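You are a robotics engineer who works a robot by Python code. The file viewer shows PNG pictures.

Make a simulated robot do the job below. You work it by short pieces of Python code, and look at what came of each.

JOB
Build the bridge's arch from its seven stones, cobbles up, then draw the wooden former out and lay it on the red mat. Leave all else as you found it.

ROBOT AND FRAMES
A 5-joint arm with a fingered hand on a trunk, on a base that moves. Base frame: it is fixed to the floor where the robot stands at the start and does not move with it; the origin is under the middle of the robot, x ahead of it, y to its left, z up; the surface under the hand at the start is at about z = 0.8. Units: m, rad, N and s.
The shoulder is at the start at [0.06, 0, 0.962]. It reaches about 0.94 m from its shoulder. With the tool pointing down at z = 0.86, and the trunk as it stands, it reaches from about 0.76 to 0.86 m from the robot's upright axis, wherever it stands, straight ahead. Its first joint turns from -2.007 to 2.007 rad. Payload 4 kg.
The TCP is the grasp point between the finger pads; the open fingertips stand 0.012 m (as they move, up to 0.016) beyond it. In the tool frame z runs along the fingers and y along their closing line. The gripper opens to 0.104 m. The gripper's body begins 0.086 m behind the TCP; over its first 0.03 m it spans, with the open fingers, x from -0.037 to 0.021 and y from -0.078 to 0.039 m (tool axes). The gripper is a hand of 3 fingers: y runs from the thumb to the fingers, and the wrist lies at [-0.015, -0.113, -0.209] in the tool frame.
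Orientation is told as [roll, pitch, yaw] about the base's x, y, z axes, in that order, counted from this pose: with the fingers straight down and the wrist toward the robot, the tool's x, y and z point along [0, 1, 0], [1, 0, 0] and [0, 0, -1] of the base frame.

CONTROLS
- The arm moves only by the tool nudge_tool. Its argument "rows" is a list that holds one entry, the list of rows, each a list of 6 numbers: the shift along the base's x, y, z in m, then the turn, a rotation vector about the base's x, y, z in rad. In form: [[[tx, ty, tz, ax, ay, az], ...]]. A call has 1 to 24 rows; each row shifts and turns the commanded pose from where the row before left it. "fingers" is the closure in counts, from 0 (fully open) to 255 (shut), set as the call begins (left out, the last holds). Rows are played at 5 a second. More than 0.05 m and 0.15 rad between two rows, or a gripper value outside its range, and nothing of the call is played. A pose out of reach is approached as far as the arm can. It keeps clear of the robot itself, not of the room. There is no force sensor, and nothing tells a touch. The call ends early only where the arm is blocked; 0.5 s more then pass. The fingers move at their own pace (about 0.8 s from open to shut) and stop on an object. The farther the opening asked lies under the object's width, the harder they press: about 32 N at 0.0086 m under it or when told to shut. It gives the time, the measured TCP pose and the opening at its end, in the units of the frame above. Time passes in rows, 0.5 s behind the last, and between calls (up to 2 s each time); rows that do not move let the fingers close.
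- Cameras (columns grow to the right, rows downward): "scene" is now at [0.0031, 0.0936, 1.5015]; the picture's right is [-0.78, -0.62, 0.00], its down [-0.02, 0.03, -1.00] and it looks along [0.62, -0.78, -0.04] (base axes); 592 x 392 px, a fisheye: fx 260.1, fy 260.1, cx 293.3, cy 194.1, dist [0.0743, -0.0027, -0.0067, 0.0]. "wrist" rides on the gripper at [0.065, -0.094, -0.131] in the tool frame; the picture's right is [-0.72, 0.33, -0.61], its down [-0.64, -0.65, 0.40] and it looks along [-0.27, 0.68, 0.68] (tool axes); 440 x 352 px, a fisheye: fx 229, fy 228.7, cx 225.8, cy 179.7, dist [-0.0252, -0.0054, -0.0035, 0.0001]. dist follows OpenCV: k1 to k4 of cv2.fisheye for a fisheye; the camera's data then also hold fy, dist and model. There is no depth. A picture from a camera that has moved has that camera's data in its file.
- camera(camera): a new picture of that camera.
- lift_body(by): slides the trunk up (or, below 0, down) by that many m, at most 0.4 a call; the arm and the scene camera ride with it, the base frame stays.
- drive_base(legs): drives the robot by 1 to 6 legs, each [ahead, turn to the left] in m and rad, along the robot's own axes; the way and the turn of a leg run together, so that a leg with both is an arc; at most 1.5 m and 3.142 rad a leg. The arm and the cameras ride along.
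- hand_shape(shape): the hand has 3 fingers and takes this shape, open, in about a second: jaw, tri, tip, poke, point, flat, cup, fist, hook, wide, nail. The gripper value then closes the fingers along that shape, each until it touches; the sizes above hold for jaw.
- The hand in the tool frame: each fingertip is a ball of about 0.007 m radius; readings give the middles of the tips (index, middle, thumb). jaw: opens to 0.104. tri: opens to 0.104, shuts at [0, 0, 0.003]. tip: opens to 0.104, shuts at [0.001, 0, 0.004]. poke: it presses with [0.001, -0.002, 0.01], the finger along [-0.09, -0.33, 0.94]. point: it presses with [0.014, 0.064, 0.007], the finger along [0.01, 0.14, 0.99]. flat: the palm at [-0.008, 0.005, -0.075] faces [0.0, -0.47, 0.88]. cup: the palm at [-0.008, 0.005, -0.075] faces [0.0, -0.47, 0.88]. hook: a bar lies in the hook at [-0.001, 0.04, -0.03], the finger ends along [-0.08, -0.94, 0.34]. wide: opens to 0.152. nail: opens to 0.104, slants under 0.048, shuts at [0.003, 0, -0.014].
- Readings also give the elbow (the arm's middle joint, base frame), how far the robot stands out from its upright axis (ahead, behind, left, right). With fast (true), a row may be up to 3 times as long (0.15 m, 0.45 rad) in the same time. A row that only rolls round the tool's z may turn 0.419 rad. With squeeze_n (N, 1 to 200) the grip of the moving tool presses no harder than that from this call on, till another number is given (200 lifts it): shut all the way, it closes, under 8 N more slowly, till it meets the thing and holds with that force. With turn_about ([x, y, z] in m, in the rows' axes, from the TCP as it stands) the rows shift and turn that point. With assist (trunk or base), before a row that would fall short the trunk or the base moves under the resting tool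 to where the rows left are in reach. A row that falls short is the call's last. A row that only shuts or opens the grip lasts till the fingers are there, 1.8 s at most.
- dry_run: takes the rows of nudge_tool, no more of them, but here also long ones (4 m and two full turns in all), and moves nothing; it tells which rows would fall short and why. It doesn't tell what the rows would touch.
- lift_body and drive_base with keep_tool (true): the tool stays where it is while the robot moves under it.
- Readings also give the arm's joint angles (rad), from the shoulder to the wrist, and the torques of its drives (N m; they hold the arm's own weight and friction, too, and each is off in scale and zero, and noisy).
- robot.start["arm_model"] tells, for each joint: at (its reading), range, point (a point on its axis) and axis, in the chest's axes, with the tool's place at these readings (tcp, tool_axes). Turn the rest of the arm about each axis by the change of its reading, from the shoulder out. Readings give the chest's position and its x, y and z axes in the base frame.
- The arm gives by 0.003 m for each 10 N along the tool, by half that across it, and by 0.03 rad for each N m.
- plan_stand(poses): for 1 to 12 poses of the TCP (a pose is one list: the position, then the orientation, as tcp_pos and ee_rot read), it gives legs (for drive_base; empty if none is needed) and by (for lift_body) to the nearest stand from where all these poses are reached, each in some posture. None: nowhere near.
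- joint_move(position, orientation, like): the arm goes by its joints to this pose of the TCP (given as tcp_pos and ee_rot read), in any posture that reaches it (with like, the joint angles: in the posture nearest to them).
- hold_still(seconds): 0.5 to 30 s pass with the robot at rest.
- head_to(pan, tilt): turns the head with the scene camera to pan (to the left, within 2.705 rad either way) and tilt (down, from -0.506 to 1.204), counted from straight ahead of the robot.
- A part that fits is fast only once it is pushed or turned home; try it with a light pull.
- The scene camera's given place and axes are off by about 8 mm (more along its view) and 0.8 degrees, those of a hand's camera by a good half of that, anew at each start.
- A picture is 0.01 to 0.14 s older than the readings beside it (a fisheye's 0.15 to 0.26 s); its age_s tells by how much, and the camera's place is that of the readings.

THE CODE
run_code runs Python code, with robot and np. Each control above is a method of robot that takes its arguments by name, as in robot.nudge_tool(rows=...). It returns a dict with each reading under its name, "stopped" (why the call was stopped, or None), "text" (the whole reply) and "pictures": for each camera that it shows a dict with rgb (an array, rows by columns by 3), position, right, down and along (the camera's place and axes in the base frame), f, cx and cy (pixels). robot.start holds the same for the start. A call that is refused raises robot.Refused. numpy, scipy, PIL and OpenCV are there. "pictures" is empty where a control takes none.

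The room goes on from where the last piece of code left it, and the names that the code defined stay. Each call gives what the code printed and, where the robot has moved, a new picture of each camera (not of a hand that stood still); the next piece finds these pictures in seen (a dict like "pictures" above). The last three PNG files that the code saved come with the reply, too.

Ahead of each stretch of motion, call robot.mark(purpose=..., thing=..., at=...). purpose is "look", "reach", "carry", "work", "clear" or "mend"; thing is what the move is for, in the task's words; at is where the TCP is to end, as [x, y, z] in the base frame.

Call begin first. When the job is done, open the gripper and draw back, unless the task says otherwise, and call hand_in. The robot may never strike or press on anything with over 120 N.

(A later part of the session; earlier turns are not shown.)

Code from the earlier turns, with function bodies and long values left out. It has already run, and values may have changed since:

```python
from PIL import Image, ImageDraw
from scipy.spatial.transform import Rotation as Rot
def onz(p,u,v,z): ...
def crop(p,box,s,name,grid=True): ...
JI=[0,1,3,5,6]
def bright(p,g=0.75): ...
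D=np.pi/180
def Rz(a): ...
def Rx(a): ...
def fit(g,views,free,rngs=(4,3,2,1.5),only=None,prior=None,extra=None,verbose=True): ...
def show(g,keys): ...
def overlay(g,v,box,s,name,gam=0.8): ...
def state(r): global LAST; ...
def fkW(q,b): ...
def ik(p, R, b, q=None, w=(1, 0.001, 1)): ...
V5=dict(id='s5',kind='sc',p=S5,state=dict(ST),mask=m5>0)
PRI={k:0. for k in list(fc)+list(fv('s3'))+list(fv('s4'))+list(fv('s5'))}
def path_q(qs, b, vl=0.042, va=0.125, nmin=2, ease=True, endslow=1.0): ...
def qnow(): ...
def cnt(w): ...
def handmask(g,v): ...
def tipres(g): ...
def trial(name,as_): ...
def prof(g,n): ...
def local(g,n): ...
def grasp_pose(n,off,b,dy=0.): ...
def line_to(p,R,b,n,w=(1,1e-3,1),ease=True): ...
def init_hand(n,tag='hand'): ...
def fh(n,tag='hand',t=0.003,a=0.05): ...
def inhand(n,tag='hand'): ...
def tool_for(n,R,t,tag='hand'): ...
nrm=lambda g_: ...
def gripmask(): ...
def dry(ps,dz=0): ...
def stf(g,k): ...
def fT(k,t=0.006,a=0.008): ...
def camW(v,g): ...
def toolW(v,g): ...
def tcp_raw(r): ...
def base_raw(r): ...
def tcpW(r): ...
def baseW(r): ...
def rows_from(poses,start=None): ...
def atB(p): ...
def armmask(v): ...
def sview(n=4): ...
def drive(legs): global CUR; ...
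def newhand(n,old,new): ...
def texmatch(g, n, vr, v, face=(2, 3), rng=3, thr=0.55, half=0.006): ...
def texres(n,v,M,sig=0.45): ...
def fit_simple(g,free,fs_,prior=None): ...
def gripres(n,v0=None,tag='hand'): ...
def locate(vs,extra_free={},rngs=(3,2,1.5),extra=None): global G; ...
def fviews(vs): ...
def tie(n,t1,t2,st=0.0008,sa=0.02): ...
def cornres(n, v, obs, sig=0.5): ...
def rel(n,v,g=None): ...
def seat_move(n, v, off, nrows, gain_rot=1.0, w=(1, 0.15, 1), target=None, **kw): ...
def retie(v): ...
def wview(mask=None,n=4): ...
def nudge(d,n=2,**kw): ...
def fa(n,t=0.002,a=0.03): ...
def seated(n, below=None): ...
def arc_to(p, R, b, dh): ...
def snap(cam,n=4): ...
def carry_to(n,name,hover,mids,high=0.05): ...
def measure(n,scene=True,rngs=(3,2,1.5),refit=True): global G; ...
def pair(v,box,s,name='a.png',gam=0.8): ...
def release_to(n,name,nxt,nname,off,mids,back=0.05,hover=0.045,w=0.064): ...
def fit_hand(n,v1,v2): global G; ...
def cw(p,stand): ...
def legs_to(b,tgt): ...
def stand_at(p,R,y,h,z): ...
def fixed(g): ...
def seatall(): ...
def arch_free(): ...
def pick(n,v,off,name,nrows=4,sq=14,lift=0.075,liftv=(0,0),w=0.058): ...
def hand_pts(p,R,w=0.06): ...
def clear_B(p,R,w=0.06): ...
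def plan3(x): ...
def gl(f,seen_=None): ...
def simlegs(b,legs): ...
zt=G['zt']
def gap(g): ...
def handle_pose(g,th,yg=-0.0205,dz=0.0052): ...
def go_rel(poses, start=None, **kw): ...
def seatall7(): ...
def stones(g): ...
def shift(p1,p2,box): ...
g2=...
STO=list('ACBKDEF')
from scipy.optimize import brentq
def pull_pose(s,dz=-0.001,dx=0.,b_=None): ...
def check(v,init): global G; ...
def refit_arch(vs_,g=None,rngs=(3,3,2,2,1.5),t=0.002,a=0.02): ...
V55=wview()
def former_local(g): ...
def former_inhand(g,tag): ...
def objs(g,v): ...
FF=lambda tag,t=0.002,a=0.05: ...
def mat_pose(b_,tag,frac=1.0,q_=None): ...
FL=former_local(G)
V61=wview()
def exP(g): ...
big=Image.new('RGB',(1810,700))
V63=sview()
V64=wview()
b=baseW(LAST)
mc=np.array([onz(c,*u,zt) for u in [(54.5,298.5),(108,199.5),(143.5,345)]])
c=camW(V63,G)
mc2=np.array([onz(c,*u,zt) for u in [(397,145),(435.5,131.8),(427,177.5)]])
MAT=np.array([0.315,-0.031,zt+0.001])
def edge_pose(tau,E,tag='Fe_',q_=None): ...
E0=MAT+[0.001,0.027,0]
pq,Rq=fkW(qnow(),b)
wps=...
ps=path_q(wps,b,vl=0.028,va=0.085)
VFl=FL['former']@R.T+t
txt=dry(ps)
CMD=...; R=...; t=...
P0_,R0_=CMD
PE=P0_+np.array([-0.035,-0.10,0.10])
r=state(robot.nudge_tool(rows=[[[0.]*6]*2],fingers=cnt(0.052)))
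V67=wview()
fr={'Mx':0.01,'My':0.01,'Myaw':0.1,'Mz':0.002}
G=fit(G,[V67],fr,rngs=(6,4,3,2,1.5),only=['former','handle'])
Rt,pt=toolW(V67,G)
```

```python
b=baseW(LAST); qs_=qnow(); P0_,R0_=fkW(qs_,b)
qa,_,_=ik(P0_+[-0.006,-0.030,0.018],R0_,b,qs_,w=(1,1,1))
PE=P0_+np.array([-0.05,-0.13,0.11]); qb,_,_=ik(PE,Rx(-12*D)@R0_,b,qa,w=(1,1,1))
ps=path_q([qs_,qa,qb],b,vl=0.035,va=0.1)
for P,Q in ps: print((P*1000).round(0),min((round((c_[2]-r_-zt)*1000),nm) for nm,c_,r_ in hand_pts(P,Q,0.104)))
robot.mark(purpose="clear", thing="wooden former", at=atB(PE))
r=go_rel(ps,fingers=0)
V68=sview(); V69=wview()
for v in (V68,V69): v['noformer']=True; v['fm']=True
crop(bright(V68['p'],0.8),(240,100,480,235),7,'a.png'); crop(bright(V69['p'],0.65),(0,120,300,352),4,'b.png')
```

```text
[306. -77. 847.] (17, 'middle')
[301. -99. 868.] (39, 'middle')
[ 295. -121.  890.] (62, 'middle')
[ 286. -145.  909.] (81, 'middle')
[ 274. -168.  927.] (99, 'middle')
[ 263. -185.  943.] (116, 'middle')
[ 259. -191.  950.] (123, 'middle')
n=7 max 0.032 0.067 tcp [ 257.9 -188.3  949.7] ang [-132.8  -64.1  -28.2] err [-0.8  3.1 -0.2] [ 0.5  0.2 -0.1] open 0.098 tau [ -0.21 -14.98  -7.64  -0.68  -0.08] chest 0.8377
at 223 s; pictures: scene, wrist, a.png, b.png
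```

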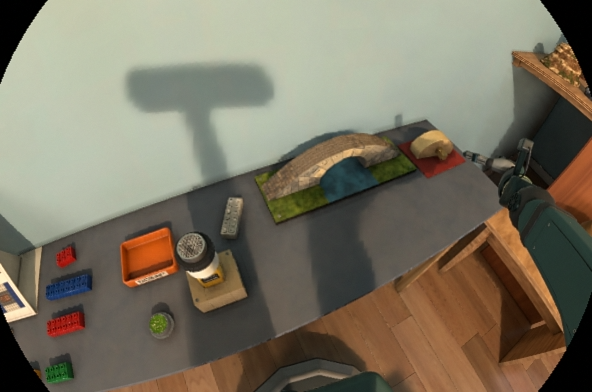

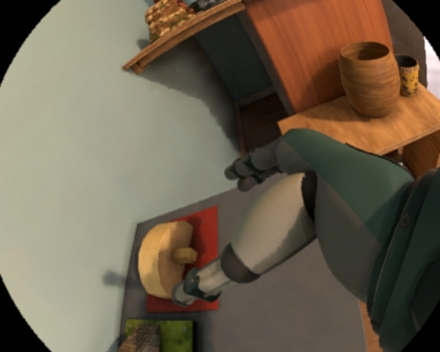

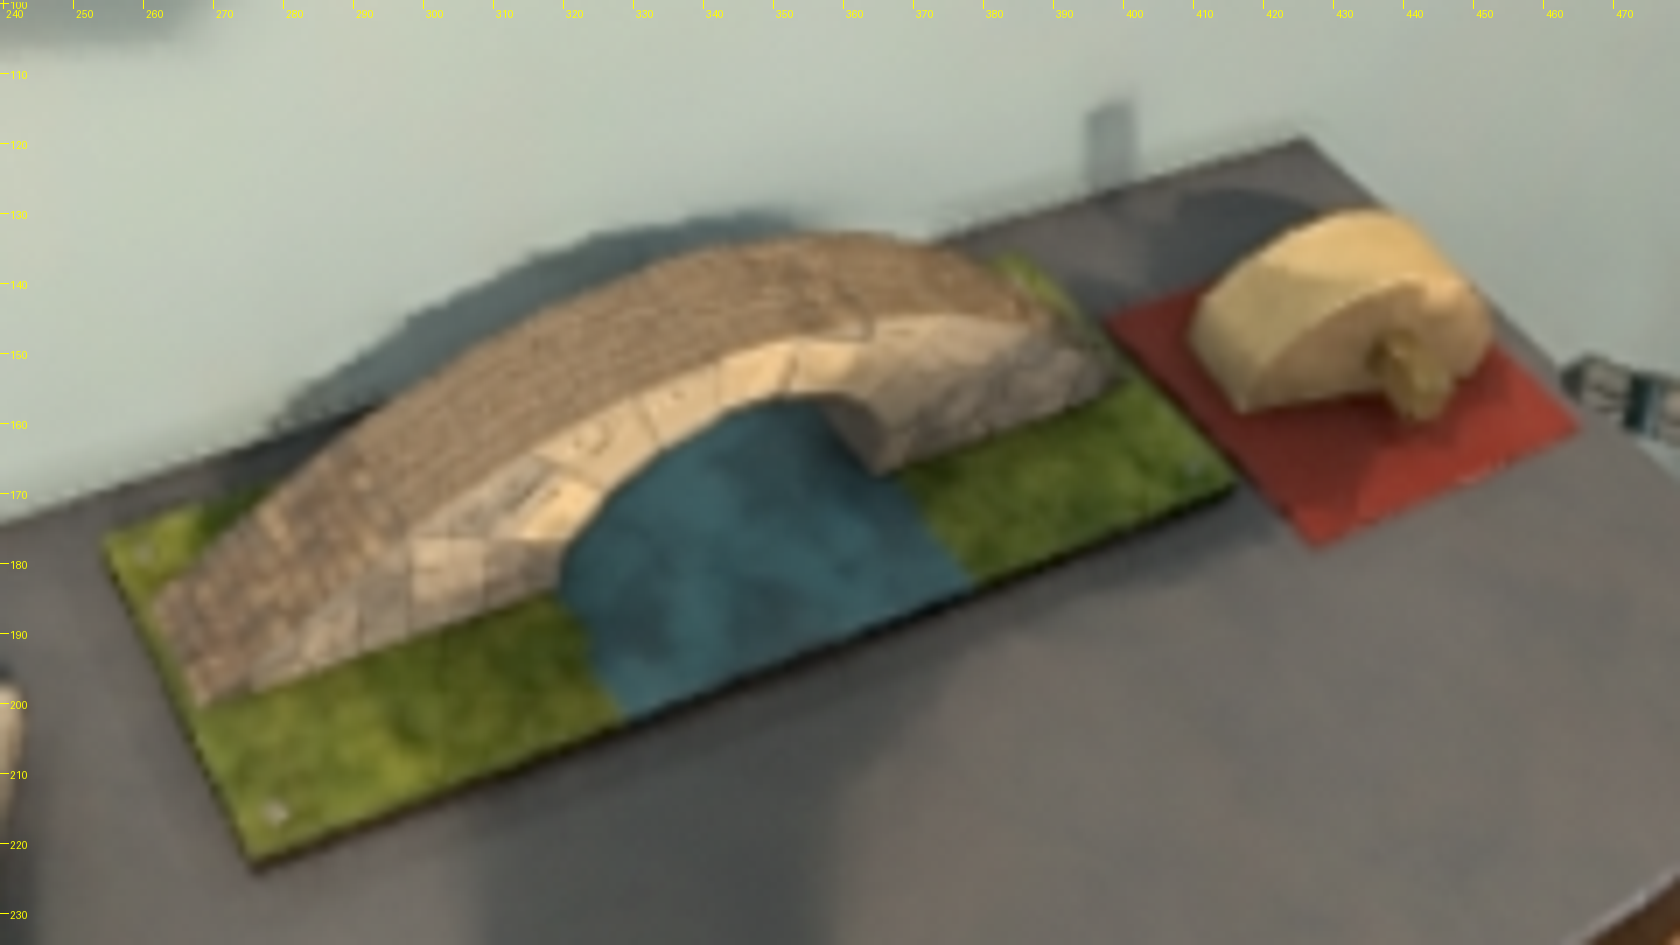

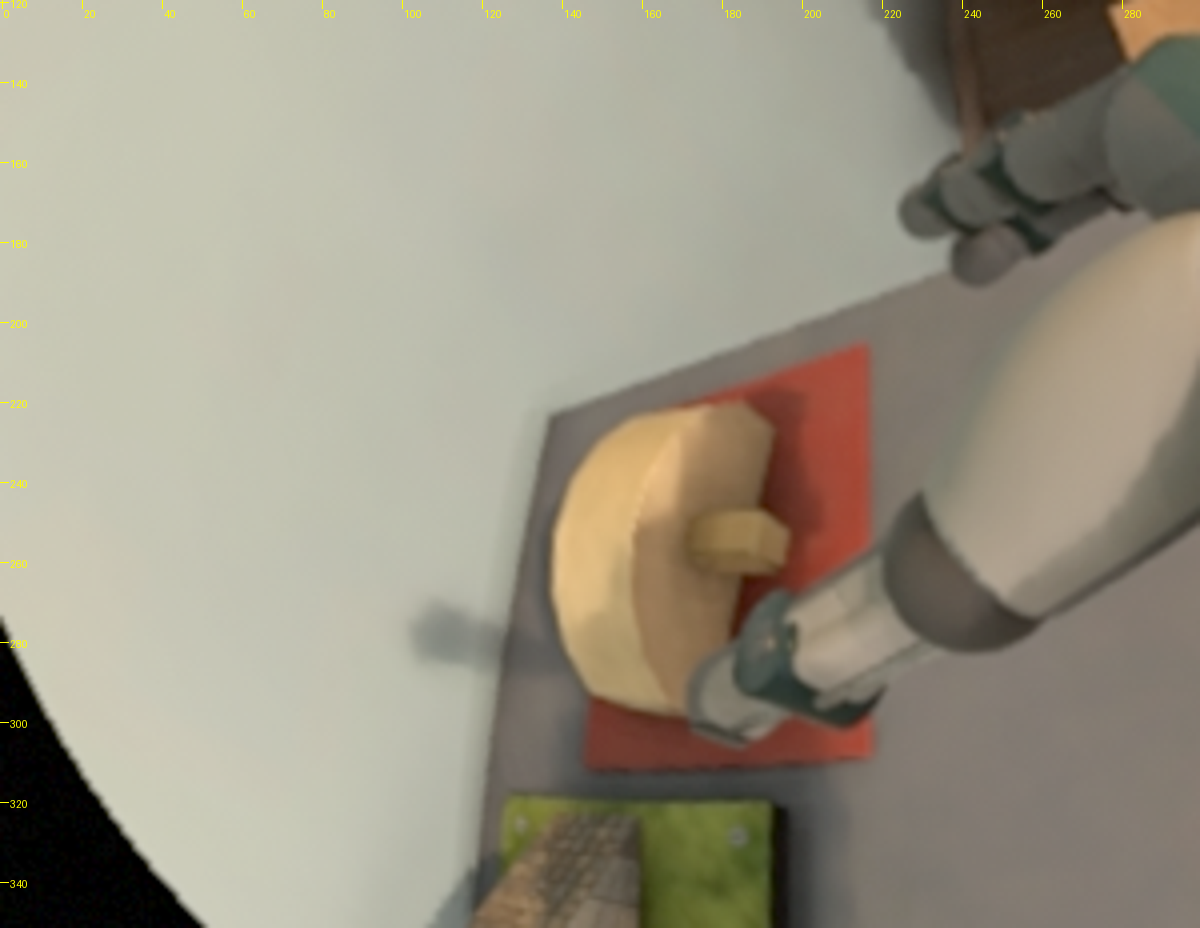

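```python
g1=refit_arch([V55,V61],rngs=(3,2,1.5)); stones(g1)
print('arch 8 s apart',shift(V63['p'],V68['p'],(318,130,385,168)),'board',shift(V63['p'],V68['p'],(262,190,320,228)))
g2=fit(g1,[V68],fviews([V68]),rngs=(3,2,1.5),prior=PRI,only=['aL','aR','board']+STO)
fr={'Mx':0.005,'My':0.005,'Myaw':0.05}; g2=fit(g2,[V68],fr,rngs=(2,1.5),only=['former','handle']); show(g2,fr)
print((objs(g2,V68)['former'][[0,9,10,19]]*1000).round(0).tolist())
big=Image.new('RGB',(1184,1568)); big.paste(crop(bright(V5['p'],0.85),(0,0,592,392),2,'a.png'),(0,0)); big.paste(crop(bright(V68['p'],0.85),(0,0,592,392),2,'a.png'),(0,784)); big.save('a.png')
overlay(g2,V68,(245,115,470,230),7,'b.png')
```

```text
rms 0.393 1534
A   0.4  -0.9  -0.4  -1.0   0.1  -0.6
C   1.6  -0.0  -1.9  -0.7   0.3  -0.8
B   1.8  -0.7  -2.4  -0.7  -0.2  -0.7
K   0.8  -1.7  -0.3  -0.1  -0.4  -0.4
D  -1.6  -1.4  -1.6  -1.2   0.3  -0.1
E  -1.6   0.8  -1.6  -1.0  -0.3  -0.0
F   0.0   0.2  -0.0  -0.7  -0.2  -0.3
Traceback (most recent call last):
  File "code148", line 3, in <module>
    print('arch 8 s apart',shift(V63['p'],V68['p'],(318,130,385,168)),'board',shift(V63['p'],V68['p'],(262,190,320,228)))
                                                                              ~~~~~^^^^^^^^^^^^^^^^^^^^^^^^^^^^^^^^^^^^^
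  File "code126", line 5, in shift
    W_=np.eye(2,3,dtype=np.float32); cc,W_=cv2.findTransformECC(a_,c_,W_,cv2.MOTION_TRANSLATION,(3,100,1e-6)); return W_[:,2].round(2),round(cc,3)
                                           ~~~~~~~~~~~~~~~~~~~~^^^^^^^^^^^^^^^^^^^^^^^^^^^^^^^^^^^^^^^^^^^^^^
cv2.error: OpenCV(4.12.0) /io/opencv/modules/video/src/ecc.cpp:589: error: (-7:Iterations do not converge) The algorithm stopped before its convergence. The correlation is going to be minimized. Images may be uncorrelated or non-overlapped in function 'findTransformECC'
at 223 s; pictures: none, as the robot has not moved
```

```python
g2=fit(g1,[V68],fviews([V68]),rngs=(3,2,1.5),prior=PRI,only=['aL','aR','board']+STO)
fr={k+'a2':0.003 for k in STO}; g3=fit(g2,[V68],fr,rngs=(2,1.5),only=STO); print({k:float(round((g3[k]-g2[k])*1000,1)) for k in fr})
fr={'Mx':0.005,'My':0.005,'Myaw':0.05}; g2=fit(g2,[V68],fr,rngs=(2,1.5),only=['former','handle']); show(g2,fr)
print((objs(g2,V68)['former'][[0,9,10,19]]*1000).round(0).tolist())
big=Image.new('RGB',(1184,1568)); big.paste(crop(bright(V5['p'],0.85),(0,0,592,392),2,'a.png'),(0,0)); big.paste(crop(bright(V68['p'],0.85),(0,0,592,392),2,'a.png'),(0,784)); big.save('a.png')
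overlay(g2,V68,(245,115,470,230),7,'b.png')
```

```text
rms 0.426 462
rms 0.382 192
{'Aa2': -0.3, 'Ca2': -0.4, 'Ba2': -0.0, 'Ka2': 0.3, 'Da2': -0.3, 'Ea2': 0.4, 'Fa2': 0.3}
rms 0.441 72
Mx=312.8(0.9)  My=-21.5(0.5)  Myaw=-10.1(0.9)
[[244.0, -31.0, 799.0], [374.0, -54.0, 799.0], [251.0, 11.0, 799.0], [382.0, -12.0, 799.0]]
at 223 s; pictures: a.png, b.png
```

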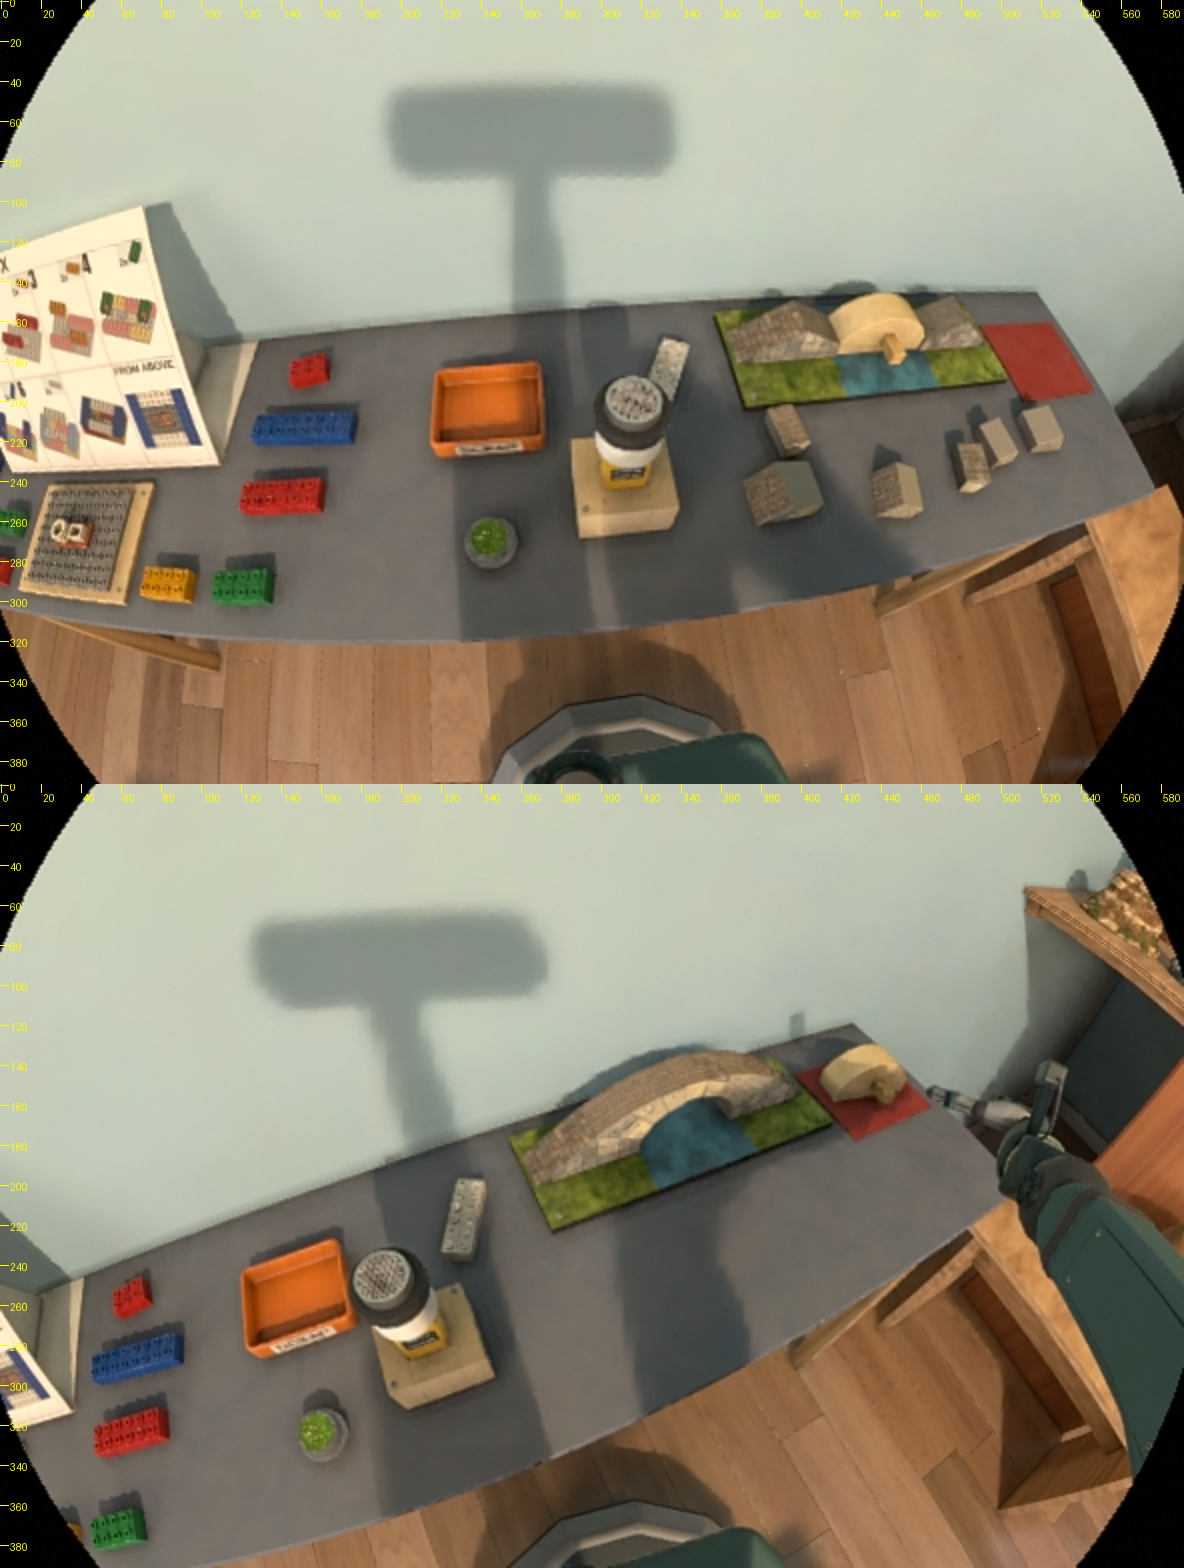

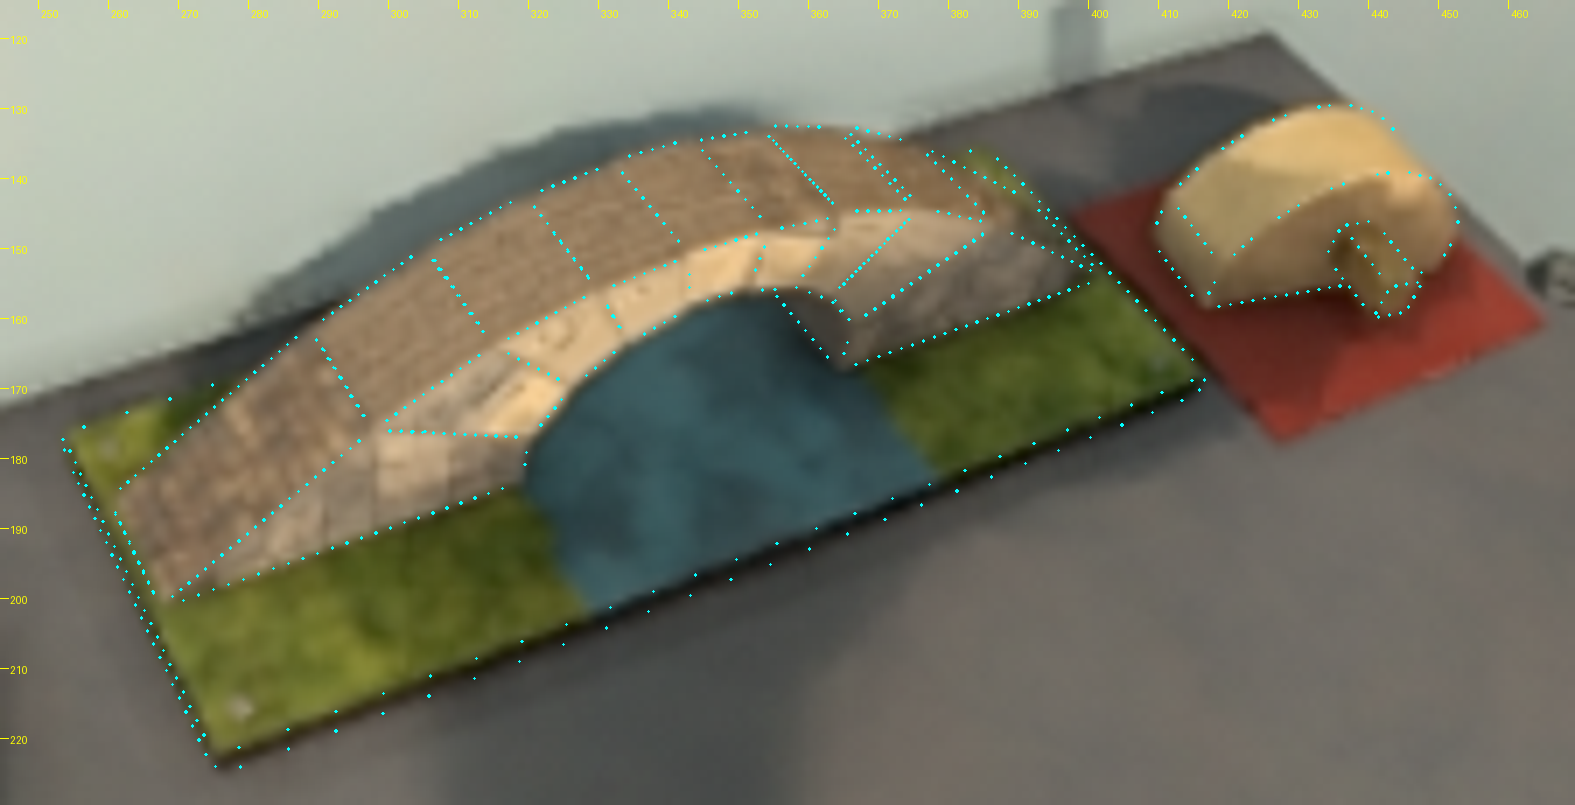

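Request:
hand_in()

```text
Handed in.
```

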